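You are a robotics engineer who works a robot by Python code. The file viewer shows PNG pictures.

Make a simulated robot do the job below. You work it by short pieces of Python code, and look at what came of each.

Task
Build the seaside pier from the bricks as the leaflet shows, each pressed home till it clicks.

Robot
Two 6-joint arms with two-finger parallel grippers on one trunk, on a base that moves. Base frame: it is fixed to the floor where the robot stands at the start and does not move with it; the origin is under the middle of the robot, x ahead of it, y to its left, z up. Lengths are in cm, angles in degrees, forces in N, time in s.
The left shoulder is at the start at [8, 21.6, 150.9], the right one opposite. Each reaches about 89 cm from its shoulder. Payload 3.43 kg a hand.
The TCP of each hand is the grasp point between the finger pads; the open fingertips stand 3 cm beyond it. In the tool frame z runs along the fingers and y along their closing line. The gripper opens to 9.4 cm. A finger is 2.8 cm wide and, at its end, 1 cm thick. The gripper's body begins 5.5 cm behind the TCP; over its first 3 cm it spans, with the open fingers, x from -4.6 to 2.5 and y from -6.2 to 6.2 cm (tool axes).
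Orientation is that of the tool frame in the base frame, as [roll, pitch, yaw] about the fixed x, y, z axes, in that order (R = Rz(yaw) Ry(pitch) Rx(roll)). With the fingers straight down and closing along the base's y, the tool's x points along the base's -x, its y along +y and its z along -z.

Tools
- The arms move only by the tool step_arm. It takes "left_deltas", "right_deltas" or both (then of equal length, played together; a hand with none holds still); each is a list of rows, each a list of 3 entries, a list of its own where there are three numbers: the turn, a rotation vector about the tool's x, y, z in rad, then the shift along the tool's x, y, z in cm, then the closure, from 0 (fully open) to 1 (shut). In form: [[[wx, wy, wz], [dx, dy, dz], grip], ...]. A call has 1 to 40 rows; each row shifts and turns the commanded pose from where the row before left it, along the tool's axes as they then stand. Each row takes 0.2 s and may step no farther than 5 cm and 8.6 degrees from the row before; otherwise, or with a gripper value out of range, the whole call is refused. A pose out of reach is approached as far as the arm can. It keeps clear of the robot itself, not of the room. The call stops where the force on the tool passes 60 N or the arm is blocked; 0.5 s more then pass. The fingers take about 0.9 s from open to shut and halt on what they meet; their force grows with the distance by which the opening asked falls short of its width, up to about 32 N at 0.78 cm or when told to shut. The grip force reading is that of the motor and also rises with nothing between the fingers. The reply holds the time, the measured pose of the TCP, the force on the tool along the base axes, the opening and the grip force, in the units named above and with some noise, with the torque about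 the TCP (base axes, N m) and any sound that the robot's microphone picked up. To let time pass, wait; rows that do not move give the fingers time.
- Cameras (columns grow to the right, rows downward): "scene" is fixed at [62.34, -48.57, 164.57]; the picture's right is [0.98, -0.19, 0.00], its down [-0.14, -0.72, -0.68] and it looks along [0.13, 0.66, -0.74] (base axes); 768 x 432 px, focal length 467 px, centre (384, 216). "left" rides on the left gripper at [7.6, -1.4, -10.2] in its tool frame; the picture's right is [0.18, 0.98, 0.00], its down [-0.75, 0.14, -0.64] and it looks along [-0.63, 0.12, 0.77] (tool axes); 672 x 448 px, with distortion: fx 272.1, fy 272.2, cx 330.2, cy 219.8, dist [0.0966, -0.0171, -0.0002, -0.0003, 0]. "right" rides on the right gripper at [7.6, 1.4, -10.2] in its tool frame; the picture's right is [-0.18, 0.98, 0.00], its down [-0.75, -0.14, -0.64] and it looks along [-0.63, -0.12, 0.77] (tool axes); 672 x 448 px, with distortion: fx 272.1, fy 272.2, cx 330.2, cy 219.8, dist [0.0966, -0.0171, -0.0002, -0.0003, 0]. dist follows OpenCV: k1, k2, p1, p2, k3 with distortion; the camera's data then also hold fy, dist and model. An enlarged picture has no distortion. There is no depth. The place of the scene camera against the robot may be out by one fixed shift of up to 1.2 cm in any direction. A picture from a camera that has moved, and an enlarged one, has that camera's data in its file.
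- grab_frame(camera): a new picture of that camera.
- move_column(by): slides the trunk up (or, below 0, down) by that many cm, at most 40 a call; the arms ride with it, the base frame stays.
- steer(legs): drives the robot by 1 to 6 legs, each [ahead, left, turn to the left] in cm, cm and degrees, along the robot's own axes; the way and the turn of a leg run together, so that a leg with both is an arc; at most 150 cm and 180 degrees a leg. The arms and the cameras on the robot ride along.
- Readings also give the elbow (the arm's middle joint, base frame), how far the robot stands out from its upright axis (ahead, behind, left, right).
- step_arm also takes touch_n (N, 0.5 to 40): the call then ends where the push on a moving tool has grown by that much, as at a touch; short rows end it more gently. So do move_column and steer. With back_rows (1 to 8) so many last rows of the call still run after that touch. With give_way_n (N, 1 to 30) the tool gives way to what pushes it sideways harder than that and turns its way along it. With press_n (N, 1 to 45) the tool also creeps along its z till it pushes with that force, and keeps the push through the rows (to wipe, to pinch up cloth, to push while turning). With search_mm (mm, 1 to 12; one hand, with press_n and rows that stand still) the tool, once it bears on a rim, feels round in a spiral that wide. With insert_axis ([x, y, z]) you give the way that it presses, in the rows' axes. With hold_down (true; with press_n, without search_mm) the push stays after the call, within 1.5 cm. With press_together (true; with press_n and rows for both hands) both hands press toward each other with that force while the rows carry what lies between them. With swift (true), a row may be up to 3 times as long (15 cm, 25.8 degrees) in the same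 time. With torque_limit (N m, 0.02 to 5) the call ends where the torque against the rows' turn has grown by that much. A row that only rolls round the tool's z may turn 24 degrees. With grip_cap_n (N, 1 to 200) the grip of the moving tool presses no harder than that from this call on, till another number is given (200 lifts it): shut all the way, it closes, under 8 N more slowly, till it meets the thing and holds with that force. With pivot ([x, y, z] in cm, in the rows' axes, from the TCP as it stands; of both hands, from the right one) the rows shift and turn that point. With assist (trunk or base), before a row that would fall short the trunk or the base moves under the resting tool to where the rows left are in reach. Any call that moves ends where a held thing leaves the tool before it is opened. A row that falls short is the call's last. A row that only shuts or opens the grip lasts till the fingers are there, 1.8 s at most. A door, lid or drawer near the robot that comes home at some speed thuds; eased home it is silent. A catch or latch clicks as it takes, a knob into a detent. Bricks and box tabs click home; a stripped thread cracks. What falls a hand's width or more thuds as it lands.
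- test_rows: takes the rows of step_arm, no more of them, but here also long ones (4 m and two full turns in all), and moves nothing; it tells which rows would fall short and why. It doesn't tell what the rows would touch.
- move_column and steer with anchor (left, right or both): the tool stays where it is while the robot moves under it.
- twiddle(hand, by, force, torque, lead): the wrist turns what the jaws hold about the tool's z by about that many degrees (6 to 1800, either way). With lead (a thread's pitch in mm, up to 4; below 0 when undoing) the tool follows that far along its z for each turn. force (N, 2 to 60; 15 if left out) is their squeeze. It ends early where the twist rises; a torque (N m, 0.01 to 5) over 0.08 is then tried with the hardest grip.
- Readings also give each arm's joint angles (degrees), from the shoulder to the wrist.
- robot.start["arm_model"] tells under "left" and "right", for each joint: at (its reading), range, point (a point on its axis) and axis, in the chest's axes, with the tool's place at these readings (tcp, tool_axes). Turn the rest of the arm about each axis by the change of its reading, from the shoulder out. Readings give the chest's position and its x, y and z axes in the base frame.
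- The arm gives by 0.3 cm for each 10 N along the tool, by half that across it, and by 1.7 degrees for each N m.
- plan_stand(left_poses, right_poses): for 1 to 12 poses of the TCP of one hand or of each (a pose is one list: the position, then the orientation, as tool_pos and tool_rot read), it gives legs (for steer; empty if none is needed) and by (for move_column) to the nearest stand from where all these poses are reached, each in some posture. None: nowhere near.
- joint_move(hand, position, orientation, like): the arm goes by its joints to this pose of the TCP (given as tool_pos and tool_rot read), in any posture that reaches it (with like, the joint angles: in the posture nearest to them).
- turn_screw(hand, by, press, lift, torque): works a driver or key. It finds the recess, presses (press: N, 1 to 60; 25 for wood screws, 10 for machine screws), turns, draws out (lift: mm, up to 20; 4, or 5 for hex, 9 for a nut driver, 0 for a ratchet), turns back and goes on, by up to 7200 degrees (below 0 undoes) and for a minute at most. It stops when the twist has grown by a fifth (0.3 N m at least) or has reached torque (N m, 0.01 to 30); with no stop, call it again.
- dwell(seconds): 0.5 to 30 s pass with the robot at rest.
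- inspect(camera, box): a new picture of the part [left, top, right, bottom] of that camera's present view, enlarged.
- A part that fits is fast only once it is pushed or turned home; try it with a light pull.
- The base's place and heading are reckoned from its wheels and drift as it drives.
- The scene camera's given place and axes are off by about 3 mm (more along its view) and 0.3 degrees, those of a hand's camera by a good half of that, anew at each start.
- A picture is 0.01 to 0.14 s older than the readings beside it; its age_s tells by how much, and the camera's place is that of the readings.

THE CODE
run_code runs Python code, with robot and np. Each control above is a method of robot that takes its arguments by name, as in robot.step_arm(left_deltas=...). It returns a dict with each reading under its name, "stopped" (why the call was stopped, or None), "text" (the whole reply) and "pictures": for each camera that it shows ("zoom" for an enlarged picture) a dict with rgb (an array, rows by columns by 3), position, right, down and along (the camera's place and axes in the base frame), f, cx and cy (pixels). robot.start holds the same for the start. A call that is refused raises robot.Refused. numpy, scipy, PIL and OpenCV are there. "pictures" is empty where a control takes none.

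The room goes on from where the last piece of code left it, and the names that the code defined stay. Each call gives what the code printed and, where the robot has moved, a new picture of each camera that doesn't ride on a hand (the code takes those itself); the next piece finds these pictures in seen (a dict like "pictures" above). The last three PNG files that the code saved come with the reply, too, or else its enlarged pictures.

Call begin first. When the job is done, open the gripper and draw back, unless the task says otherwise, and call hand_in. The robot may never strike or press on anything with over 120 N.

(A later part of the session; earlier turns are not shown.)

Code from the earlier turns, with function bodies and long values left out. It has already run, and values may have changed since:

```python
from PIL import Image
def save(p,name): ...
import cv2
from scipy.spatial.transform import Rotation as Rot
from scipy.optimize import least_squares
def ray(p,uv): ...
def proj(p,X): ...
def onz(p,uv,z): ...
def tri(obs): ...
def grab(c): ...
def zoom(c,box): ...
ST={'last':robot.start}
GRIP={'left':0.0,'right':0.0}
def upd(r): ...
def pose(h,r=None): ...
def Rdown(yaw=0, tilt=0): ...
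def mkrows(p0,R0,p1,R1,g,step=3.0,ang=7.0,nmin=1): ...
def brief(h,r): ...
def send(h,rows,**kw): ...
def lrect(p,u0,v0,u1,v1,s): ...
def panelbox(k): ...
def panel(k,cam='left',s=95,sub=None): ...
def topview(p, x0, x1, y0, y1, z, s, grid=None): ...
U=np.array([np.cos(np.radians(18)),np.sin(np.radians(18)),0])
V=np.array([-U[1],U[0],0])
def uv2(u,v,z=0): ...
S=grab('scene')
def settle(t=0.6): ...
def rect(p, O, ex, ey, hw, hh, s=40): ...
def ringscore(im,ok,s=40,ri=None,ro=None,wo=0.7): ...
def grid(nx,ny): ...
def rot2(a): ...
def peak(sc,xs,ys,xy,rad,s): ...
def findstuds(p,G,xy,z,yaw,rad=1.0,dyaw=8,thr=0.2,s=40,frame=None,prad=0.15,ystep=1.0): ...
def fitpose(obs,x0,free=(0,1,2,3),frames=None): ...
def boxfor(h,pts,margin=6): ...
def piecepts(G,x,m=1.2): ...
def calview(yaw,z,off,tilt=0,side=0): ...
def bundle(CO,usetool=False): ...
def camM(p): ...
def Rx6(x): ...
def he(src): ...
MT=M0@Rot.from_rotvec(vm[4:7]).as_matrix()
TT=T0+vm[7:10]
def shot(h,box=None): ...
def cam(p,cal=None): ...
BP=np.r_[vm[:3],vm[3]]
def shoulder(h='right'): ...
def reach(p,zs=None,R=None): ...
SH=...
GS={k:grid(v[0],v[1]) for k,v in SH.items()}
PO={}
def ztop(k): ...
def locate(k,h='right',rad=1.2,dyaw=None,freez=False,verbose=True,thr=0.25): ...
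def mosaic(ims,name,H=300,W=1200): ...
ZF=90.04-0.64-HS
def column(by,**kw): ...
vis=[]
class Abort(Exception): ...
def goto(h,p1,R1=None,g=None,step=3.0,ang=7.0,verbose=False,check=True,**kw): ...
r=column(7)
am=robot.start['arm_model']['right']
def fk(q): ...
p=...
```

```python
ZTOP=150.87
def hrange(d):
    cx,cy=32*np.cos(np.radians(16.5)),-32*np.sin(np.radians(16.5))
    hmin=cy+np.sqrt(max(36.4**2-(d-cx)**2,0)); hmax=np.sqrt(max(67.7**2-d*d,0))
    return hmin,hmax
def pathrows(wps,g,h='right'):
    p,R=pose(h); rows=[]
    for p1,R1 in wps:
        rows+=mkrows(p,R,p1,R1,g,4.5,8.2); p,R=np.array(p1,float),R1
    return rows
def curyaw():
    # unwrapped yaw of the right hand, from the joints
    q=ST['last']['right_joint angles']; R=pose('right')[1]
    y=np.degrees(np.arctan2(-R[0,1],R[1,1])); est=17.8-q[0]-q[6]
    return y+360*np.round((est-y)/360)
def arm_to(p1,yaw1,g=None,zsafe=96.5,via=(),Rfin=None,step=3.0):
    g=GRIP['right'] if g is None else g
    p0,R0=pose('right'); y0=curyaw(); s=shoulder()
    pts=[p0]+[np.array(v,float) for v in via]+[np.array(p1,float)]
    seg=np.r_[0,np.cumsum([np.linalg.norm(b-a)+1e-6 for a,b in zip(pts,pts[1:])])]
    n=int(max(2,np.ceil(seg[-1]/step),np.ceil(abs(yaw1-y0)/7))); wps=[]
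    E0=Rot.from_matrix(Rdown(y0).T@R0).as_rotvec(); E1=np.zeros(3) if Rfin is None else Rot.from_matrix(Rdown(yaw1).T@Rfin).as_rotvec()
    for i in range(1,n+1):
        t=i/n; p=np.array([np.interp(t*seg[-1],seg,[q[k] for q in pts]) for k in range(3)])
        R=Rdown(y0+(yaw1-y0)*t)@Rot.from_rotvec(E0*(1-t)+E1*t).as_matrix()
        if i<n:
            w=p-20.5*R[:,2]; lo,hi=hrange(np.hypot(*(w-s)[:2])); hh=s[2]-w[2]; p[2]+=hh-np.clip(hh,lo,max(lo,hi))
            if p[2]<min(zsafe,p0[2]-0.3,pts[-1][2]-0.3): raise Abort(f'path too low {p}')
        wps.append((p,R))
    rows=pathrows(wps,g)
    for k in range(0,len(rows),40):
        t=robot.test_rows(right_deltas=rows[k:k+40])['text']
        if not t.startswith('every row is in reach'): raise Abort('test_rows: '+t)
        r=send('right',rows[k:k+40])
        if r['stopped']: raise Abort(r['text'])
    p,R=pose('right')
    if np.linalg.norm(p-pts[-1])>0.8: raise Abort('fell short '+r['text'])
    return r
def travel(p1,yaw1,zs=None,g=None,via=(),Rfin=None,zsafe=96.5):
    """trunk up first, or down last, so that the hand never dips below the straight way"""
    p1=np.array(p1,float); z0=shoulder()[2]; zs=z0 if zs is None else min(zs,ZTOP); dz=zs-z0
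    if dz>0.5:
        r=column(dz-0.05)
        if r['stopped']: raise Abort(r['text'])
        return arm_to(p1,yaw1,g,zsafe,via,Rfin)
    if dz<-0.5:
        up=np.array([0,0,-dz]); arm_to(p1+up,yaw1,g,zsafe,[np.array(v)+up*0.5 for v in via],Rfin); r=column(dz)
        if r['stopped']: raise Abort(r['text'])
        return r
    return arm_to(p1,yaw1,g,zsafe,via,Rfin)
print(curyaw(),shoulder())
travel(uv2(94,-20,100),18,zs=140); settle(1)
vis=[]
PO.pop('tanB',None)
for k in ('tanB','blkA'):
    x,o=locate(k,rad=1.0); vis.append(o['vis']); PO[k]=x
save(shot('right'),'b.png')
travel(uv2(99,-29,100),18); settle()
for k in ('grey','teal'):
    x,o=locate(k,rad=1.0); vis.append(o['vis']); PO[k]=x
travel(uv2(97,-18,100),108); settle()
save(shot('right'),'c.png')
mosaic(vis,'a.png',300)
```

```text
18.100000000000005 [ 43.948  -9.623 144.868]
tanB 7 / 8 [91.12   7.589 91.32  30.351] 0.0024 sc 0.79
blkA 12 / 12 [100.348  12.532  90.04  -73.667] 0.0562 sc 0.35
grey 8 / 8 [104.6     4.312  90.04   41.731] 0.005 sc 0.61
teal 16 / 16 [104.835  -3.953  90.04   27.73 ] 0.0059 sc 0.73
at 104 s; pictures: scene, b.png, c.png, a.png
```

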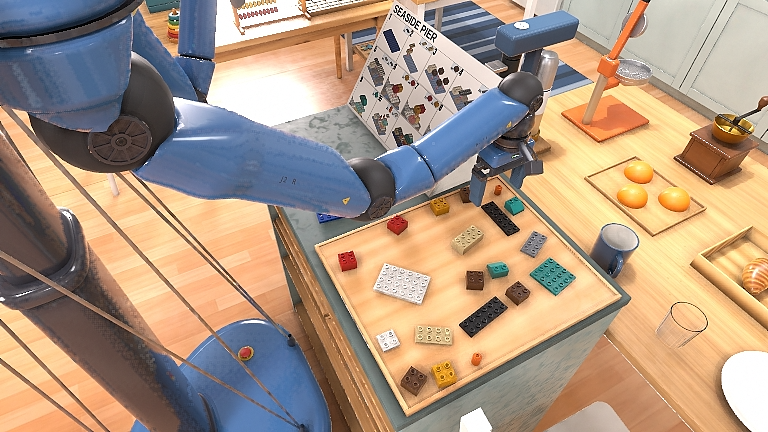

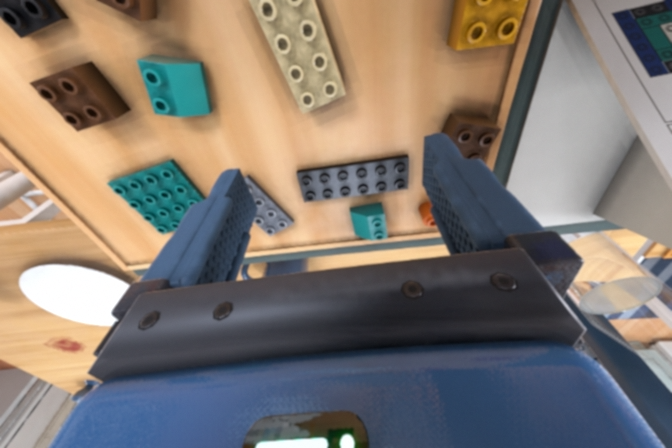

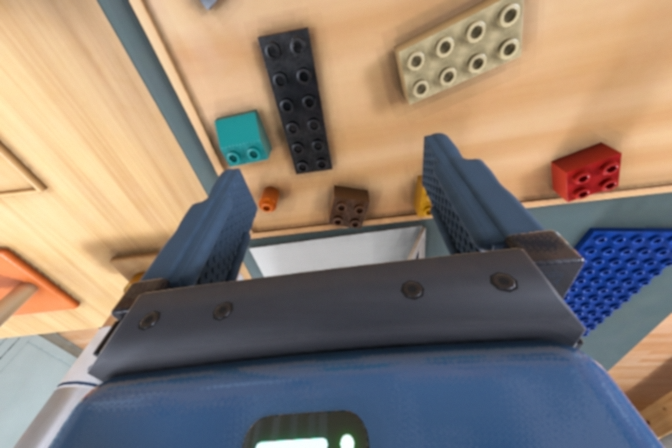

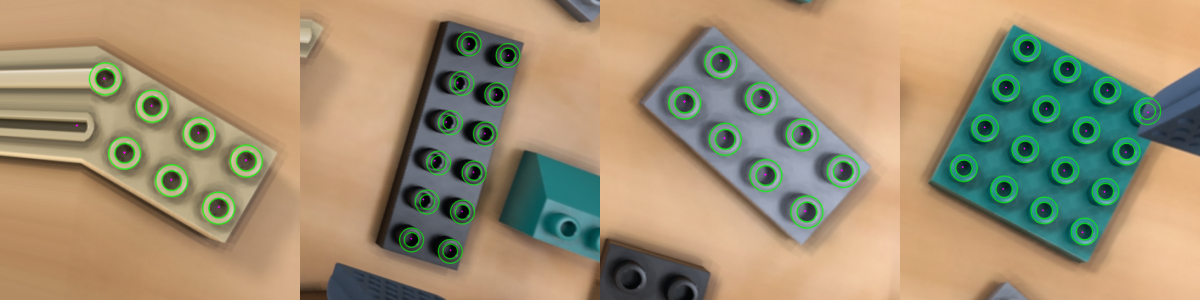

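```python
Pc=shot('right'); vis=[]
for k in ('blkA','slA','orA','brA'):
    x,o=locate(k,rad=1.0); vis.append(o['vis']); PO[k]=x
travel(uv2(92,-14,100),108); settle()
x,o=locate('yelA',rad=1.0); vis.append(o['vis']); PO['yelA']=x
x,o=locate('brA',rad=1.0); vis.append(o['vis']); PO['brA']=x
Pd=shot('right'); save(Pd,'b.png')
mosaic(vis,'a.png',300)
save(zoom('scene',[400,50,560,220]),'c.png')
```

```text
blkA 12 / 12 [100.279  12.541  90.04  -73.46 ] 0.0114 sc 0.67
slA 2 / 2 [104.5    14.828  91.32  -69.664] 0.0023 sc 0.79
orA 1 / 1 [102.662  20.211  91.32   -0.01 ] 0.0 sc 0.61
brA 4 / 4 [95.536 20.179 91.32  -2.992] 0.0033 sc 0.74
yelA 4 / 4 [88.109 17.946 91.32  11.692] 0.0055 sc 0.79
brA 4 / 4 [95.597 20.237 91.32  -3.029] 0.0046 sc 0.78
at 106 s; pictures: scene, b.png, a.png, c.png
```

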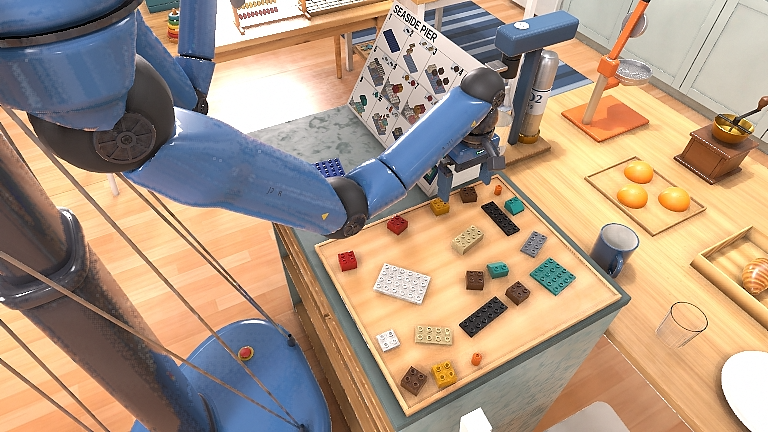

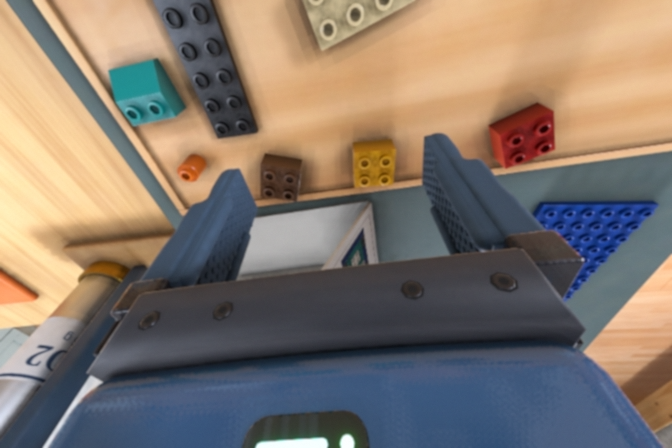

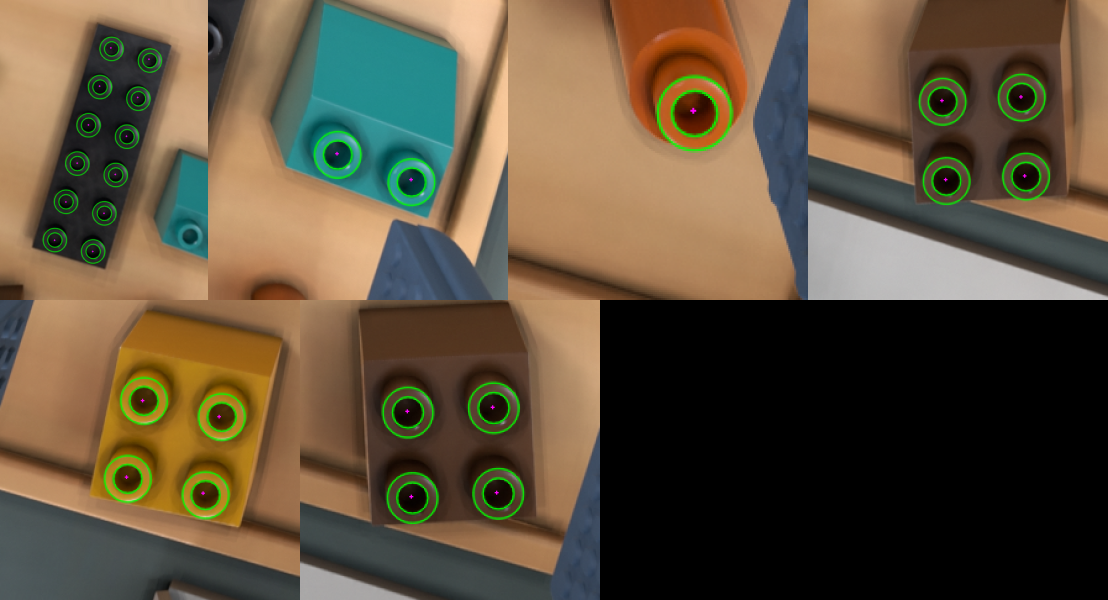

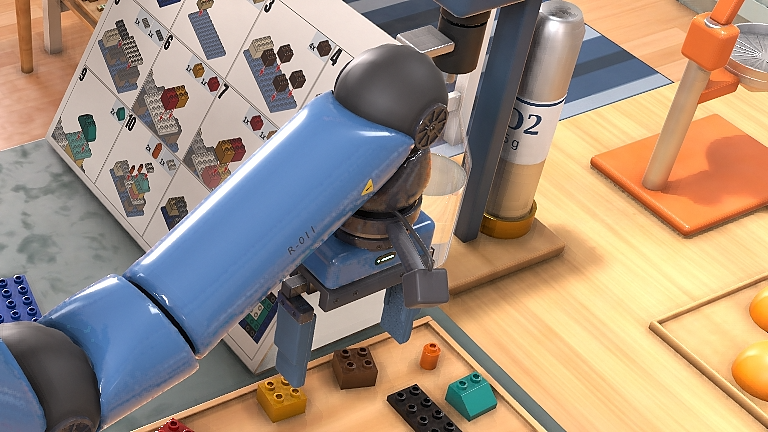

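```python
def uvz(X): X=np.atleast_2d(X); return np.c_[X@U,X@V,X[:,2]]
print('leaflet foot',uvz(onz(Pd,[(372,202),(366,202),(256,216)],88.5)))
print('rim left inner/outer',uvz(onz(Pd,[(330,191),(600,152)],ZF)),uvz(onz(Pd,[(330,199),(600,160)],ZF+0.5)))
print('rim far',uvz(onz(Pd,[(60,0),(160,165)],ZF)))
Sx=dict(S); Sx['position']=S['position']+np.array([0.3,-1.3,0])
print('tray corners',uvz(onz(Sx,[(316,245),(408,414),(623,298),(497,174)],ZF+0.5)))
print(uvz(np.array([[101.154,29.227,114.493],[87,24.351,88.3]])+[0.3,-1.3,0]))
travel(uv2(88,-20,101),60)
def drawmap(extra=(),name='a.png'):
    s=19; im=np.full((int(56*s),int(50*s),3),235,np.uint8)
    def px(X): X=np.atleast_2d(X); X=np.c_[X[:,:2],np.zeros(len(X))]; return np.c_[(2-X@V)*s,(114-X@U)*s].astype(np.int32)
    cv2.polylines(im,[px(np.array([uv2(u,v) for u,v in TRAY]))],True,(160,110,40),2)
    cv2.line(im,tuple(px(uv2(90.2,-5))[0]),tuple(px(uv2(105,-5))[0]),(255,0,0),2)
    for k,x in PO.items():
        if k in DONE: continue
        a,b=SH[k][0]*.8,SH[k][1]*.8
        Q=np.array([[-a,-b],[a,-b],[a,b],[-a,b]])@rot2(x[3]).T+x[:2]
        cv2.fillPoly(im,[px(Q)],(120,150,220) if SH[k][2]==1 else (220,150,120)); cv2.putText(im,k,tuple(px(x[:2])[0]-[20,0]),0,0.5,(0,0,0),1)
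    for Q in extra: cv2.polylines(im,[px(Q)],True,(0,140,0),1)
    Image.fromarray(im).save(name)
DONE=[]
TRAY=[(62.0,-6.8),(107.3,-6.8),(107.3,-46),(62.0,-46)]
drawmap()
for k,x in PO.items(): print(k,uvz(x[:3])[0],round(x[3]-18,1))
save(zoom('scene',[420,160,540,240]),'b.png')
```

```text
leaflet foot [[ 89.677  -5.174  88.5  ]
 [ 90.256  -5.285  88.5  ]
 [101.526  -5.618  88.5  ]]
rim left inner/outer [[93.442 -7.522 88.95 ]
 [71.658 -6.945 88.95 ]] [[93.546 -6.972 89.45 ]
 [71.82  -6.533 89.45 ]]
rim far [[106.289 -23.177  88.95 ]
 [107.142 -12.712  88.95 ]]
tray corners [[ 61.122  -6.738  89.45 ]
 [ 60.326 -45.185  89.45 ]
 [106.634 -46.31   89.45 ]
 [107.403  -7.42   89.45 ]]
[[105.118  -4.791 114.493]
 [ 90.15   -5.054  88.3  ]]
Traceback (most recent call last):
  File "code31", line 9, in <module>
    travel(uv2(88,-20,101),60)
    ~~~~~~^^^^^^^^^^^^^^^^^^^^
  File "code29", line 51, in travel
    return arm_to(p1,yaw1,g,zsafe,via,Rfin)
  File "code29", line 34, in arm_to
    if not t.startswith('every row is in reach'): raise Abort('test_rows: '+t)
                                                  ^^^^^^^^^^^^^^^^^^^^^^^^^^^^
Abort: test_rows: right hand would fall short: row 7 (row 7: joint 5 at its end (1 is at the shoulder); short by 2.3 cm and 4.0 degrees; the last pose is in reach with the trunk moved by 5.0 cm; with assist the robot looks for a place from which the rows are in reach)
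at 106 s; pictures: scene
```

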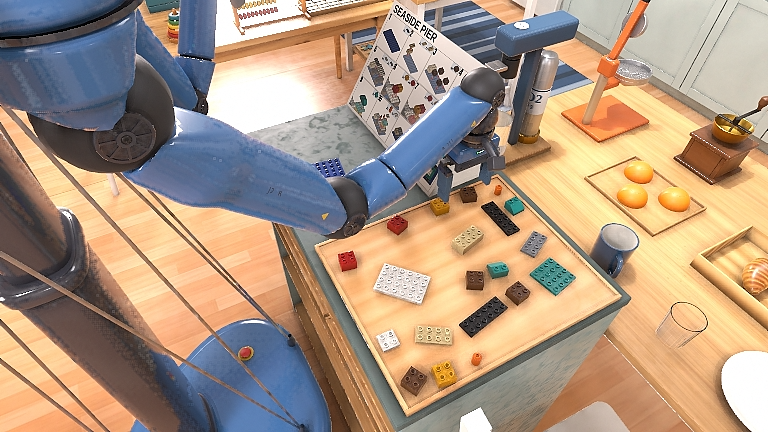

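```python
travel(uv2(97,-20,99),108)
travel(uv2(88,-20,103),60,zs=ZTOP)
def drawmap(extra=(),name='a.png'):
    s=19; im=np.full((int(56*s),int(50*s),3),235,np.uint8)
    def px(X): X=np.atleast_2d(X); X=np.c_[X[:,:2],np.zeros(len(X))]; return np.c_[(2-X@V)*s,(114-X@U)*s].astype(np.int32)
    cv2.polylines(im,[px(np.array([uv2(u,v) for u,v in TRAY]))],True,(160,110,40),2)
    cv2.line(im,tuple(px(uv2(90.2,-5))[0].tolist()),tuple(px(uv2(105,-5))[0].tolist()),(255,0,0),2)
    for k,x in PO.items():
        if k in DONE: continue
        a,b=SH[k][0]*.8,SH[k][1]*.8
        Q=np.array([[-a,-b],[a,-b],[a,b],[-a,b]])@rot2(x[3]).T+x[:2]
        cv2.fillPoly(im,[px(Q)],(120,150,220) if SH[k][2]==1 else (220,150,120)); cv2.putText(im,k,tuple((px(x[:2])[0]-[20,0]).tolist()),0,0.5,(0,0,0),1)
    for Q in extra: cv2.polylines(im,[px(Q)],True,(0,140,0),1)
    Image.fromarray(im).save(name)
DONE=[]
TRAY=[(61.6,-6.9),(107.0,-7.9),(106.1,-45.8),(60.8,-44.7)]
drawmap()
for k,x in PO.items(): print(k,uvz(x[:3])[0],round(x[3]-18,1))
save(zoom('scene',[420,160,540,240]),'b.png')
```

```text
whiteL [ 71.846 -23.148  90.04 ] -49.8
tanP [ 70.921 -35.325  90.04 ] -34.4
yelB [ 68.246 -42.283  91.32 ] -10.1
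blkB [ 81.083 -36.63   90.04 ] 8.4
brB [ 84.151 -29.774  91.32 ] -33.8
orB [ 74.571 -42.799  91.32 ] -18.0
brC [ 89.464 -36.115  91.32 ] 7.3
slB [ 89.845 -29.703  91.32 ] 73.9
whiteS [ 63.339 -32.248  90.04 ] -4.6
brD [ 63.219 -40.788  91.32 ] 24.9
redA [ 64.832 -13.568  91.32 ] -12.6
redB [ 78.432 -10.223  91.32 ] 18.4
tanB [ 89.005 -20.94   91.32 ] 12.4
blkA [ 99.246 -19.06   90.04 ] -91.5
grey [100.813 -28.222  90.04 ] 23.7
teal [ 98.482 -36.156  90.04 ] 9.7
slA [103.968 -18.19   91.32 ] -87.7
orA [103.883 -12.502  91.32 ] -18.0
brA [ 97.171 -10.295  91.32 ] -21.0
yelA [ 89.343 -10.159  91.32 ] -6.3
at 110 s; pictures: scene, a.png, b.png
```

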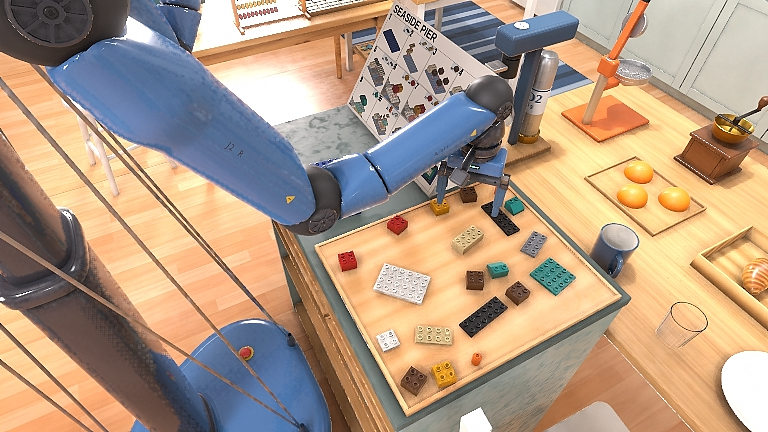

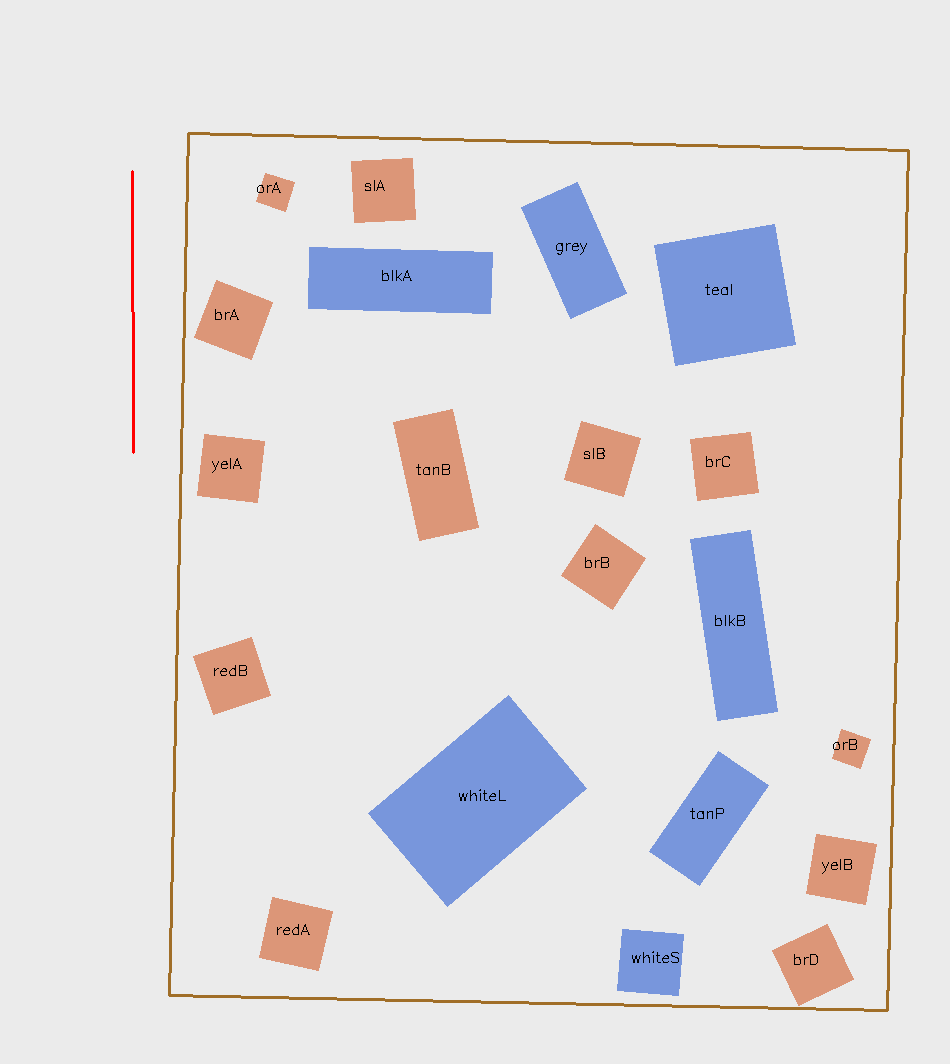

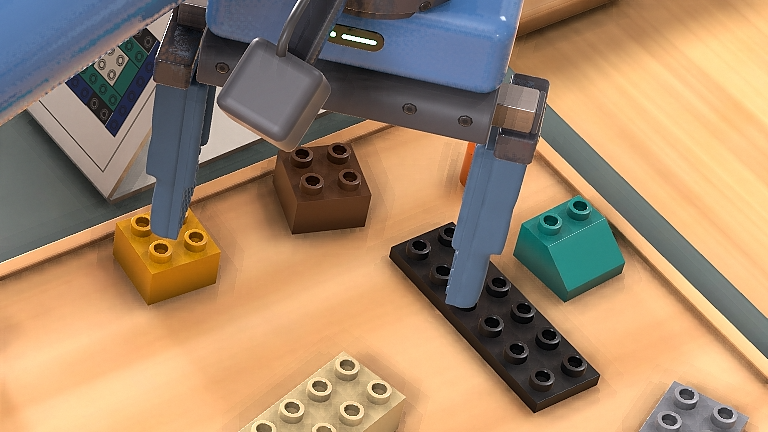

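```python
def gw(w): return float(np.clip(1-w/9.39,0,1))
def rel(d,n=1,g=None,w=(0,0,0),**kw):
    """shift d and turn w (deg), base axes, in n rows"""
    p,R=pose('right'); g=GRIP['right'] if g is None else g
    R1=Rot.from_rotvec(np.radians(w)).as_matrix()@R
    return send('right',mkrows(p,R,p+np.array(d,float),R1,g,4.5,8,nmin=n),**kw)
def grip(g,**kw):
    return send('right',[[[0,0,0],[0,0,0],float(g)]],**kw)
arm_to(uv2(80,-18,97),18,g=gw(5))
arm_to(uv2(80,-18,92.8),18); r=settle(); print(brief('right',r))
r=rel([0,0,-1.4],n=20,touch_n=2.5); print(r['text'])
r=settle(); print(brief('right',r))
Pt=shot('right'); print(Pt['tool'][0]); save(Pt,'a.png')
r=rel([0,0,2],n=2); print(brief('right',r))
```

```text
right t=113.8 pos=[81.59  7.63 92.75] rot=[ 180.    -0.1 -162.1] F=[-0.1 -0.5  0.2] T=[ 0.03  0.01 -0.02] w=4.98 gf=0.0 stop=None
time: 116.9
left_tool_pos: [60.04, 74.17, 132.15]
left_tool_rot: [-179.7, 64.7, -139.9]
left_wrist_force: [0.6, -0.2, 0.4]
left_torque: [0.03, 0.02, 0.04]
left_width: 9.39
left_grip_force: 0.1
left_joint angles: [46.1, 15.3, 0.0, 130.1, 21.8, -83.2, -13.4]
left_elbow: [36.66, 43.51, 116.98]
right_tool_pos: [81.63, 7.48, 91.77]
right_tool_rot: [-179.9, -0.1, -162.1]
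right_wrist_force: [-0.8, 0.8, 0.3]
right_torque: [-0.06, -0.03, -0.04]
right_width: 4.98
right_grip_force: 0.6
right_joint angles: [-6.6, 9.5, 0.0, 81.2, 0.0, -90.8, 6.6]
right_elbow: [52.73, -5.4, 115.85]
right joints allow a turn about the tool's z of: [160.0, -170.0]
trunk travel left (down, up): [-84.0, 0.0]
robot x, y, heading: [29.54, 8.46, 17.7]
stands out: [54.1, 36.2, 59.7, 34.9]
chest position: [29.72, 8.51, 150.81]
chest axes: [[0.9519, 0.3065, -0.0001], [-0.3065, 0.9519, -0.0001], [0.0001, 0.0001, 1.0]]
stopped in row 13 (right hand): the force on the tool changed by as much as was asked; the commanded pose now lies on the row's line, as far along as the tool got
right t=117.5 pos=[81.63  7.48 91.77] rot=[-179.9   -0.1 -162.1] F=[-0.5 -0.6  1.1] T=[-0.04 -0.02  0.02] w=4.98 gf=0.0 stop=None
[81.642  7.563 91.87 ]
right t=118.2 pos=[81.61  7.64 93.84] rot=[ 180.    -0.1 -162.1] F=[-0.5  0.3 -0.2] T=[ 0.01 -0.01 -0.04] w=4.98 gf=0.1 stop=None
at 118 s; pictures: scene, a.png
```

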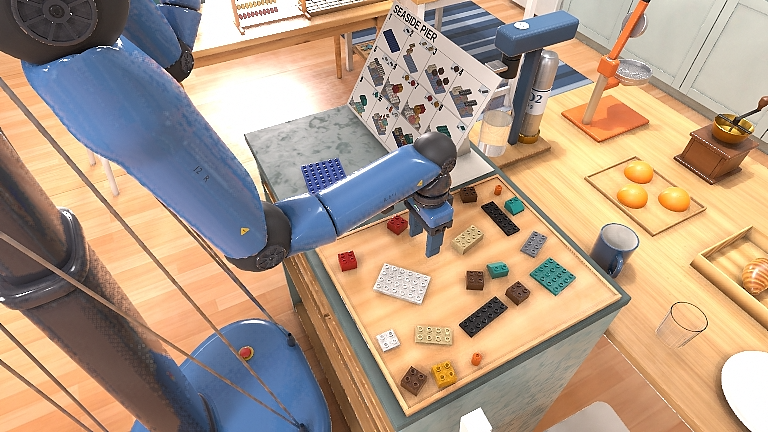

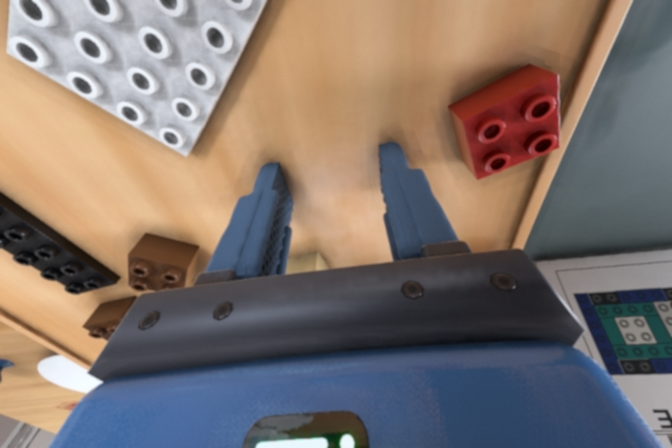

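```python
ZT=91.9   # TCP height at which the fingertips touch the tray
def fromshot(Z,p1,R1,g=None,n=1,step=3.0,**kw):
    p,R=Z['tool']; g=GRIP['right'] if g is None else g
    return send('right',mkrows(p,R,np.array(p1,float),R1,g,step,7,nmin=n),**kw)
def near(a,ref,per): return a+per*np.round((ref-a)/per)
def inhand(k,x0,rad=0.5,dyaw=4,free=range(6),thr=0.25,Z=None):
    """pose of the held piece in the 'upright tool frame' (x ahead of the camera, y = tool y, z up, origin TCP)"""
    G=GS[k]; p,R=pose('right'); Ru=R@np.diag([-1.,1,-1])
    if Z is None: Z=shot('right',boxfor('right',piecepts(G,x0,1.3)@Ru.T+p))
    p,R=Z['tool']; fr=(p,R@np.diag([-1.,1,-1]))
    o=findstuds(Z,G,x0[:2],x0[2],x0[3],rad=rad,dyaw=dyaw,frame=fr,prad=0.18,thr=thr)
    x,e_=fitpose([o],[*o['xy'],x0[2],o['yaw']],free=free,frames=[fr])
    print(' in hand',k,len(o['idx']),'/',len(G),x,round(e_,4),'sc',o['sc'].mean().round(2))
    return x,o
def hover(k,yaw,w,zs=None,z=96.3,via=(),off=(0,0)):
    x=PO[k]; c=x[:2]+rot2(yaw)@np.array(off)
    travel([c[0],c[1],z+3],yaw,zs=zs,g=gw(w),via=via); arm_to([c[0],c[1],z],yaw); settle(1.0)
    x,o=locate(k,rad=0.6,dyaw=(0.01 if k[:2]=='or' else 4)); PO[k]=x
    return o
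def descend(k,o,yaw,tip,off=(0,0),per=90):
    x=PO[k]; yaw=yaw if k[:2]=='or' else near(x[3],yaw,per); c=x[:2]+rot2(yaw)@np.array(off); Z=o['p']
    z1=max(x[2]+3.5,ZT+tip+0.8)
    fromshot(Z,[c[0],c[1],z1],Rdown(yaw),n=2); settle(0.5)
    x2,o2=locate(k,rad=0.4,dyaw=(0.01 if k[:2]=='or' else 2)); Z=o2['p']; c=x2[:2]+rot2(yaw)@np.array(off)
    r=fromshot(Z,[c[0],c[1],ZT+tip],Rdown(yaw),step=0.25,touch_n=3.5)
    print(brief('right',r))
    if r['stopped']: raise Abort('touched on the way down')
    return yaw,o2
def closeup(k,yaw,tip,off=(0,0),cap=200):
    r=grip(1.0,grip_cap_n=cap); r=settle(0.5); print(brief('right',r))
    x0=np.array([-off[0],-off[1],ztop(k)-ZT-tip,PO[k][3]-yaw])
    x,o=inhand(k,x0,free=(0,1,2,3) if len(GS[k])>2 else (0,1,3) if len(GS[k])==2 else (0,1),dyaw=4 if len(GS[k])>1 else 0.01)
    return x,o
o=hover('tanB',30.3,5.2,zs=146)
yaw,o2=descend('tanB',o,30.3,0.75)
save(shot('right'),'a.png')
H,oh=closeup('tanB',yaw,0.75)
mosaic([o['vis'],o2['vis'],oh['vis']],'b.png',330); save(oh['p'],'c.png')
```

```text
tanB 8 / 8 [91.133  7.564 91.32  30.453] 0.0054 sc 0.67
tanB 8 / 8 [91.082  7.622 91.32  30.426] 0.0073 sc 0.64
right t=126.3 pos=[91.16  7.58 92.59] rot=[ 179.6   -0.3 -149.6] F=[-0.6  0.3  0. ] T=[0.02 0.02 0.  ] w=5.21 gf=0.1 stop=None
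right t=127.7 pos=[91.2   7.6  92.62] rot=[ 179.6   -0.3 -149.1] F=[-0.5 -0.5  1.7] T=[-0.06 -0.05 -0.02] w=3.02 gf=31.9 stop=None
 in hand tanB 8 / 8 [-0.155  0.017 -1.155  0.046  0.     0.   ] 0.0103 sc 0.64
at 128 s; pictures: scene, a.png, b.png, c.png
```

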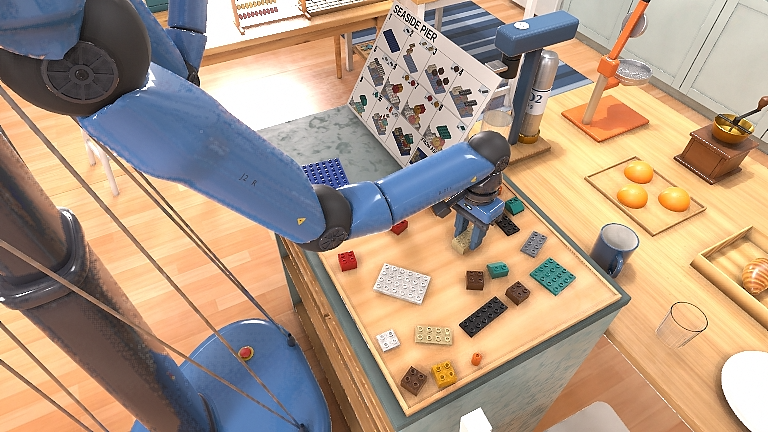

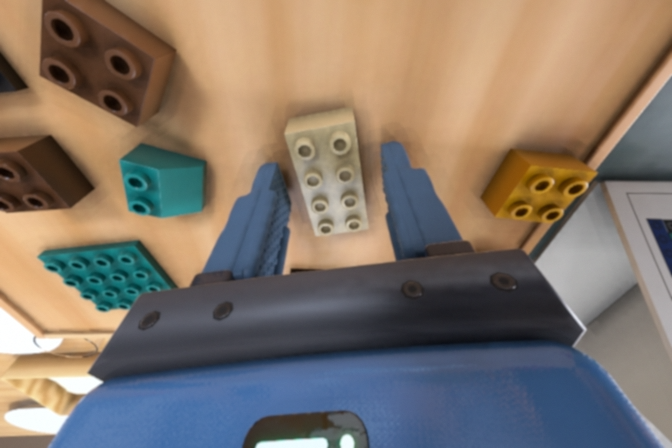

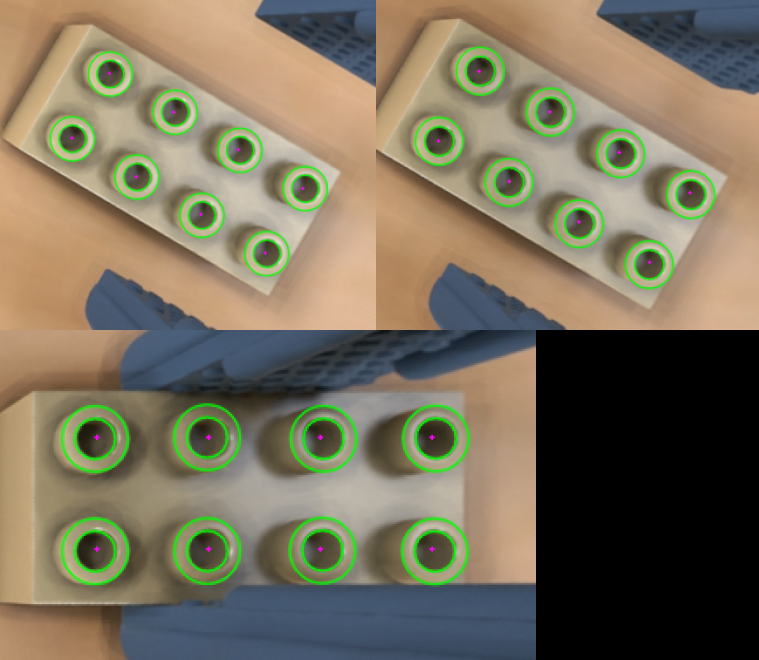

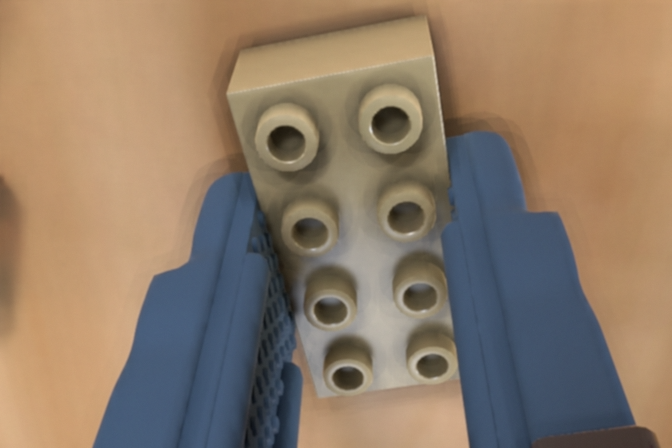

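```python
from scipy.ndimage import map_coordinates, gaussian_filter
DIM=dict(ri=0.29,ro=0.47,hs=0.45,gap=0.02)
def model_edges(k,dim,G=None,shape=None):
    """sample points (piece frame, z=0 at the stud tops), tangents, kind"""
    G=GS[k] if G is None else G; nx,ny,nh=shape or SH[k]; P=[];T=[];K=[]
    th=np.arange(24)*np.pi/12
    for g in G:
        for kind,r in ((0,dim['ri']),(1,dim['ro'])):
            P.append(np.c_[g[0]+r*np.cos(th),g[1]+r*np.sin(th),0*th]); T.append(np.c_[-np.sin(th),np.cos(th),0*th]); K.append(np.full(24,kind))
    a,b=nx*.8-dim['gap']/2,ny*.8-dim['gap']/2; zt=-dim['hs']; zb=zt-nh*0.64
    def line(p,q,kind):
        p=np.array(p,float);q=np.array(q,float); n=int(round(np.linalg.norm(q-p)/0.8))*10 or 6; t=np.linspace(0.06,0.94,n)[:,None]
        P.append(p+t*(q-p)); T.append(np.tile((q-p)/np.linalg.norm(q-p),(n,1))); K.append(np.full(n,kind))
    if k[:2]=='or':
        th=np.arange(48)*np.pi/24
        for kind,z in ((2,zt),(3,zb)):
            P.append(np.c_[a*np.cos(th),a*np.sin(th),0*th+z]); T.append(np.c_[-np.sin(th),np.cos(th),0*th]); K.append(np.full(48,kind))
    else:
        C=[(-a,-b),(a,-b),(a,b),(-a,b)]
        for i in range(4): line((*C[i],zb),(*C[(i+1)%4],zb),3)
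        if k[:2]=='sl':
            zl=zb+dim.get('lip',0.64); C2=[(-a,-b,zt),(0,-b,zt),(a,-b,zl),(a,b,zl),(0,b,zt),(-a,b,zt)]
            for i in range(6): line(C2[i],C2[(i+1)%6],2)
        else:
            for i in range(4): line((*C[i],zt),(*C[(i+1)%4],zt),2)
    return np.vstack(P),np.vstack(T),np.concatenate(K)
def toworld(x,P,fr=None):
    W=P@Rx6(x).T+x[:3]
    return W if fr is None else W@fr[1].T+fr[0]
def fingermask(p,W,w):
    """True where the fingers hide the points"""
    pt,Rt=p['tool']; c=Rt.T@(p['position']-pt); Q=(W-pt)@Rt; hid=np.zeros(len(W),bool); D=Q-c
    boxes=[((-1.55,w/2-0.08,-6),(1.55,w/2+1.5,3.1)),((-1.55,-w/2-1.5,-6),(1.55,-w/2+0.08,3.1)),((-4.8,-6.5,-9),(2.6,6.5,-5.4))]
    for lo,hi in boxes:
        with np.errstate(all='ignore'):
            t0=(np.array(lo)-c)/D; t1=(np.array(hi)-c)/D
        tn=np.minimum(t0,t1).max(1); tf=np.maximum(t0,t1).min(1); hid|=(tn<tf)&(tn<1.01)&(tf>0)
    return hid
def edgeobs(p,k,x,fr=None,w=None,rng=0.07,dim=None,G=None,shape=None,hide=None):
    dim=dim or DIM; P,T,K=model_edges(k,dim,G,shape); W=toworld(x,P,fr); W2=toworld(x,P+T*0.01,fr)
    Rm=Rx6(x) if fr is None else fr[1]@Rx6(x); N=np.cross(T,[0,0,1.]); N/=np.linalg.norm(N,axis=1,keepdims=True); N=N@Rm.T
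    view=p['position']-W; dist=np.linalg.norm(view,axis=1); fc=(N*view).sum(1)/dist
    ok=~((K==3)&(fc<0.12))
    w=p.get('w',w)
    if w is not None: ok&=~fingermask(p,W,w)
    if hide is not None: ok&=~hide(W)
    q=proj(p,W); t=proj(p,W2)-q; t/=np.linalg.norm(t,axis=1,keepdims=True); n=np.c_[t[:,1],-t[:,0]]
    n*=np.sign(((proj(p,W+N*0.01)-q)*n).sum(1))[:,None]
    sc=p['f']/((W-p['position'])@p['along']); Hh,Ww=p['rgb'].shape[:2]
    ok&=(q[:,0]>8)&(q[:,0]<Ww-8)&(q[:,1]>8)&(q[:,1]<Hh-8)
    if 'lg' not in p: p['lg']=gaussian_filter(np.log(p['rgb'].astype(float)+15),(0.8,0.8,0))
    ss=np.linspace(-rng,rng,29); step=(ss[1]-ss[0])*sc
    prof=0
    for tt in (-1.5,0,1.5):
        pts=q[:,None,:]+n[:,None,:]*(ss[None,:]*sc[:,None])[...,None]+t[:,None,:]*tt
        prof=prof+np.stack([map_coordinates(p['lg'][...,c],[pts[...,1],pts[...,0]],order=1,mode='nearest') for c in range(3)],-1)/3
    d=np.gradient(prof,axis=1)/step[:,None,None]; m=np.linalg.norm(d,axis=2); sg=d.sum(2)
    m=np.where((K==0)[:,None]&(sg<0),0,m); m=np.where((K==1)[:,None]&(sg>0),0,m)
    m=gaussian_filter(m,(0,1.0)); j=m.argmax(1); ok&=(j>1)&(j<27); jj=np.clip(j,1,27); I=np.arange(len(j))
    a,b,c=m[I,jj-1],m[I,jj],m[I,jj+1]; off=ss[jj]+np.clip(0.5*(a-c)/np.minimum(a-2*b+c,-1e-9),-1,1)*(ss[1]-ss[0])
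    ok&=b>0.012
    return dict(p=p,fr=fr,sel=np.where(ok)[0],uv=(q+n*(off*sc)[:,None])[ok],n=n[ok],sc=sc[ok],wt=np.clip(b[ok]/0.04,0.3,1)*np.array([1,0.7,1.2,0.6])[K[ok]],K=K[ok],k=k,G=G,shape=shape)
def edgeres(e,x,dim=None):
    P=model_edges(e['k'],dim or DIM,e['G'],e['shape'])[0][e['sel']]
    return ((proj(e['p'],toworld(x,P,e['fr']))-e['uv'])*e['n']).sum(1)/e['sc']
def edgefit(p,k,x0,free=range(6),fr=None,w=None,dims=(),prior=None,**kw):
    x=np.r_[x0,np.zeros(6-len(x0))].astype(float); free=list(free); dim=dict(DIM); xp=x.copy()
    for rng in (0.1,0.07,0.05):
        e=edgeobs(p,k,x,fr,w,rng,dim,**kw)
        def res(v):
            y=x.copy(); y[free]=v[:len(free)]; d=dict(dim); d.update(zip(dims,v[len(free):]))
            r=edgeres(e,y,d)*e['wt']
            r=np.sign(r)*0.012*np.sqrt(np.log1p((r/0.012)**2))
            return r if prior is None else np.r_[r,(y-xp)/np.array(prior)*0.03]
        s=least_squares(res,np.r_[x[free],[dim[d] for d in dims]],x_scale='jac'); x[free]=s.x[:len(free)]; dim.update(zip(dims,s.x[len(free):]))
    e['r']=edgeres(e,x,dim); e['x']=x; e['dim']=dim
    return x,e
def edgevis(e,zf=1.5):
    im=cv2.resize(e['p']['rgb'],None,fx=zf,fy=zf,interpolation=cv2.INTER_CUBIC)
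    P=model_edges(e['k'],e['dim'],e['G'],e['shape'])[0][e['sel']]; q=proj(e['p'],toworld(e['x'],P,e['fr']))
    for a,r in zip(q,e['r']): cv2.circle(im,(int((a[0]+.5)*zf*16-8),int((a[1]+.5)*zf*16-8)),20,(0,255,0) if abs(r)<0.015 else (255,0,0),-1,cv2.LINE_AA,4)
    return im
def UF(p): return (p['tool'][0],p['tool'][1]@np.diag([-1.,1,-1]))
for ob,w in ((o,5.2),(o2,5.2),(oh,3.02)):
    Z=ob['p']; fr=UF(Z); x0=np.r_[(PO['tanB'][:3]-fr[0])@fr[1],0]
    ob2=findstuds(Z,GS['tanB'],x0[:2],x0[2],0,rad=0.4,dyaw=2,frame=fr); x0=fitpose([ob2],x0,free=(0,1,3),frames=[fr])[0]
    x,e=edgefit(Z,'tanB',x0,fr=fr,w=w,dims=('ri','ro','hs','gap'))
    print(x0,x,{k:round(v,3) for k,v in e['dim'].items()},np.median(abs(e['r'])).round(4),toworld(x,np.zeros((1,3)),fr))
Image.fromarray(edgevis(e)).save('a.png')
```

```text
[-0.     0.094 -4.86   0.074  0.     0.   ] [ 0.031  0.085 -4.904  0.133  0.218 -0.041] {'ri': np.float64(0.286), 'ro': np.float64(0.464), 'hs': np.float64(0.432), 'gap': np.float64(0.027)} 0.0036 [[91.165  7.572 91.275]]
[-0.016 -0.003 -3.515  0.074  0.     0.   ] [ 0.017 -0.01  -3.558  0.138  0.618 -0.455] {'ri': np.float64(0.287), 'ro': np.float64(0.462), 'hs': np.float64(0.432), 'gap': np.float64(0.03)} 0.004 [[91.115  7.634 91.277]]
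[-0.053  0.001 -1.328  0.081  0.     0.   ] [-0.075  0.003 -1.254  0.059 -0.13  -0.   ] {'ri': np.float64(0.286), 'ro': np.float64(0.464), 'hs': np.float64(0.375), 'gap': np.float64(0.088)} 0.005 [[91.119  7.639 91.394]]
at 128 s; pictures: a.png
```

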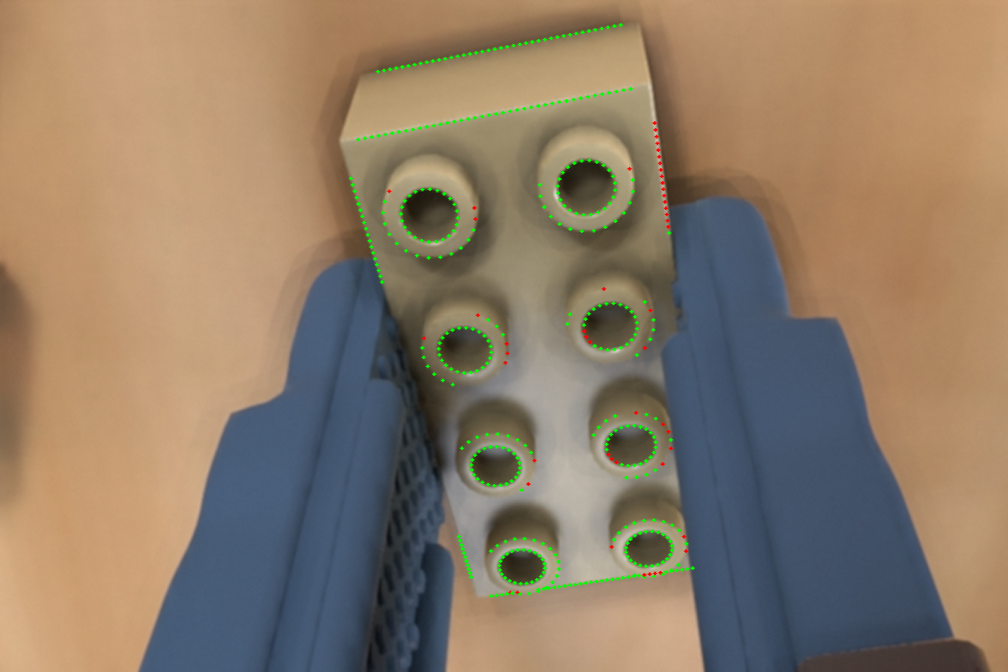

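```python
DIM=dict(ri=0.287,ro=0.464,hs=0.435,gap=0.03); HS=0.435
_shot=shot
def shot(h,box=None):
    p=_shot(h,box); p['w']=ST['last'][h+'_width']; return p
# placed: name -> (ci,cj,level,yaw in the plate's frame)
PLACED={}
def tpose(k,t):
    ci,cj,lv,yw=t; return np.array([(ci-5.5)*1.6,(cj-2.5)*1.6,(lv+SH[k][2])*0.64,yw,0,0.])
def struct_studs():
    top={(i,j):0 for i in range(12) for j in range(6)}; has={c:True for c in top}; boxes=[]
    for k,t in PLACED.items():
        x=tpose(k,t); lv=t[2]+SH[k][2]
        cells=grid(SH[k][0],SH[k][1])@rot2(x[3]).T+x[:2]; st=GS[k]@rot2(x[3]).T+x[:2]
        for c in cells:
            ij=(int(round(c[0]/1.6+5.5)),int(round(c[1]/1.6+2.5)))
            if lv>top[ij]: top[ij]=lv; has[ij]=np.linalg.norm(st-c,axis=1).min()<0.1
        boxes.append((np.r_[cells.min(0)-0.8,t[2]*0.64-HS],np.r_[cells.max(0)+0.8,lv*0.64-HS]))
    G=np.array([[(i-5.5)*1.6,(j-2.5)*1.6,top[i,j]*0.64] for (i,j) in top if has[i,j]])
    return G,boxes
def boxhide(c,Q,boxes,m=0.0):
    hid=np.zeros(len(Q),bool); D=Q-c
    for lo,hi in boxes:
        with np.errstate(all='ignore'):
            t0=(np.array(lo)-m-c)/D; t1=(np.array(hi)+m-c)/D
        tn=np.minimum(t0,t1).max(1); tf=np.maximum(t0,t1).min(1); hid|=(tn<tf)&(tn<0.999)&(tf>0)
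    return hid
def compose(fr,x): 
    return (fr[0]+fr[1]@x[:3], fr[1]@Rx6(x))
def tox(F):
    # inverse of Rx6
    e_=Rot.from_matrix(F[1]).as_euler('zxy',degrees=True); return np.r_[F[0],e_]
def see_struct(held=None,rad=0.5,dyaw=2,x0=None,verbose=True,Z=None,thr=0.42):
    global BP
    x0=np.r_[BP[:4],0,0] if x0 is None else x0
    G,boxes=struct_studs(); F=(x0[:3],Rx6(x0)); W=toworld(x0,G)
    def visible(Z):
        ok=np.ones(len(G),bool)
        for dx,dy in ((.45,0),(-.45,0),(0,.45),(0,-.45)):
            Q=G+[dx,dy,0]; Wq=toworld(x0,Q)
            ok&=~boxhide((Z['position']-F[0])@F[1],Q,boxes)&~fingermask(Z,Wq,Z['w'])
            if held is not None:
                k,H=held; Fh=compose(UF(Z),H); a,b=SH[k][0]*.8,SH[k][1]*.8
                ok&=~boxhide((Z['position']-Fh[0])@Fh[1],(Wq-Fh[0])@Fh[1],[((-a,-b,-HS-SH[k][2]*.64),(a,b,0))])
            if 'rgb' in Z:
                q=proj(Z,Wq); ok&=(q[:,0]>3)&(q[:,0]<668)&(q[:,1]>3)&(q[:,1]<444)&((Wq-Z['position'])@Z['along']>2)
        dv=Z['position']-W; ok&=dv[:,2]/np.linalg.norm(dv,axis=1)>0.55
        return ok
    if Z is None:
        pt,Rt=pose('right'); M=Rt@MT
        Zp=dict(position=pt+Rt@TT,right=M[:,0],down=M[:,1],along=M[:,2],f=272.1,cx=330.2,cy=219.8,tool=(pt,Rt),w=ST['last']['right_width'],rgb=0)
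        ok=visible(Zp); pts=np.vstack([W[ok]+d for d in ([.9,.9,0],[-.9,.9,0],[.9,-.9,0],[-.9,-.9,0])])
        Z=shot('right',boxfor('right',pts,2))
    ok=visible(Z); ids=np.where(ok)[0]; s=40; hw=rad+0.62+np.radians(dyaw)*10+0.2; maps=[]
    for i in ids:
        im,okk,xs,ys=rect(Z,W[i],F[1][:,0],F[1][:,1],hw,hw,s); maps.append(ringscore(im,okk,s))
    n=int(rad*s); c0=len(xs)//2; best=(-1,); dil=[np.maximum(cv2.dilate(m,np.ones((3,3))),0)**2 for m in maps]; gc=G[ids,:2].mean(0)
    for a in np.arange(-dyaw,dyaw+.01,0.5):
        sh=(G[ids,:2]-gc)@(rot2(a)-np.eye(2)).T; acc=0
        for m,d in zip(dil,sh):
            c,r=c0+int(round(d[0]*s)),c0+int(round(d[1]*s)); acc=acc+m[r-n:r+n+1,c-n:c+n+1]
        i,j=np.unravel_index(acc.argmax(),acc.shape)
        if acc[i,j]>best[0]: best=(acc[i,j],sh+np.array([j-n,i-n])/s)
    idx=[];Wo=[];scs=[]
    for i,m,d in zip(ids,maps,best[1]):
        w_,v=peak(m,xs,ys,d,0.16,s)
        if v>thr: idx.append(i); Wo.append(W[i]+F[1][:,:2]@w_); scs.append(v)
    o=dict(p=Z,idx=np.array(idx),uv=proj(Z,np.array(Wo)),G=G)
    x,e_=fitpose([o],x0,free=range(6))
    res=np.linalg.norm(proj(Z,toworld(x,G[idx]))-o['uv'],axis=1)*((np.array(Wo)-Z['position'])@Z['along'])/Z['f']
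    o['res']=res; o['x']=x
    if verbose: print(' struct',len(idx),'/',len(ids),x,'rms',round(e_,4),'max',res.max().round(3))
    vis=Z['rgb'].copy()
    for q,r_ in zip(o['uv'],res): cv2.circle(vis,(int(q[0]),int(q[1])),2,(0,255,0) if r_<0.03 else (255,0,0),-1)
    o['vis']=vis; BP=x[:4].copy()
    return x,o
def held_pose(k,H0,prior=(1,1,0.08,1,0.5,1.0),verbose=True):
    p,R=pose('right'); Ru=R@np.diag([-1.,1,-1]); a,b=SH[k][0]*.8+.45,SH[k][1]*.8+.45
    C=np.array([[x,y,z] for x in(-a,a) for y in(-b,b) for z in(0,-HS-SH[k][2]*.64)])
    Z=shot('right',boxfor('right',toworld(H0,C,(p,Ru)),1)); fr=UF(Z); G=GS[k]
    o=findstuds(Z,G,H0[:2],H0[2],H0[3],rad=0.45,dyaw=3 if len(G)>1 else 0.01,frame=fr,prad=0.2,thr=0.2)
    x0,_=fitpose([o],H0,free=(0,1,3) if len(G)>1 else (0,1),frames=[fr])
    x,e=edgefit(Z,k,x0,fr=fr,prior=prior,free=range(6) if len(G)>1 else (0,1,2,4,5))
    if verbose: print(' held',k,len(o['idx']),'/',len(G),x,'n',len(e['r']),'inl',(abs(e['r'])<0.015).mean().round(2))
    return x,e
def tool_for(k,t,H,xs,lift=0.0):
    """tool pose that puts the held piece on its place, lift cm higher"""
    xt=tpose(k,t); xt[2]+=lift; Fp=compose((xs[:3],Rx6(xs)),xt)
    Ru=Fp[1]@Rx6(H).T; return Fp[0]-Ru@H[:3], Ru@np.diag([-1.,1,-1])
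H,e=held_pose('tanB',np.r_[-0.05,0,-1.3,0.06,0,0])
rel([0,0,3],n=3); settle(0.5); H,e=held_pose('tanB',H)
T_=(0.5,2.5,0,90)
p1,R1=tool_for('tanB',T_,H,np.r_[BP,0,0],2.0); print(p1,Rot.from_matrix(R1).as_euler('xyz',degrees=True))
rel([0,0,3],n=2)
travel(p1+[0,0,5],7.4,zs=ZTOP,via=[uv2(78,-10,102)]); arm_to(p1,7.4); settle(1)
H,e=held_pose('tanB',H)
xs,os_=see_struct(('tanB',H))
Image.fromarray(os_['vis']).save('a.png'); Image.fromarray(edgevis(e,1)).save('b.png')
```

```text
held tanB 8 / 8 [-0.023 -0.008 -1.338  0.103 -0.086 -0.711] n 469 inl 0.82
 held tanB 8 / 8 [-0.024 -0.008 -1.334  0.032 -0.14  -0.701] n 463 inl 0.84
[64.082 37.784 94.406] [ 179.86    -0.701 -172.663]
 held tanB 8 / 8 [-0.377  0.103 -1.565  0.044  0.115 -0.693] n 262 inl 0.54
 struct 51 / 51 [ 65.02   29.941  89.224 -82.587   0.1    -0.055] rms 0.0046 max 0.016
at 137 s; pictures: scene, a.png, b.png
```

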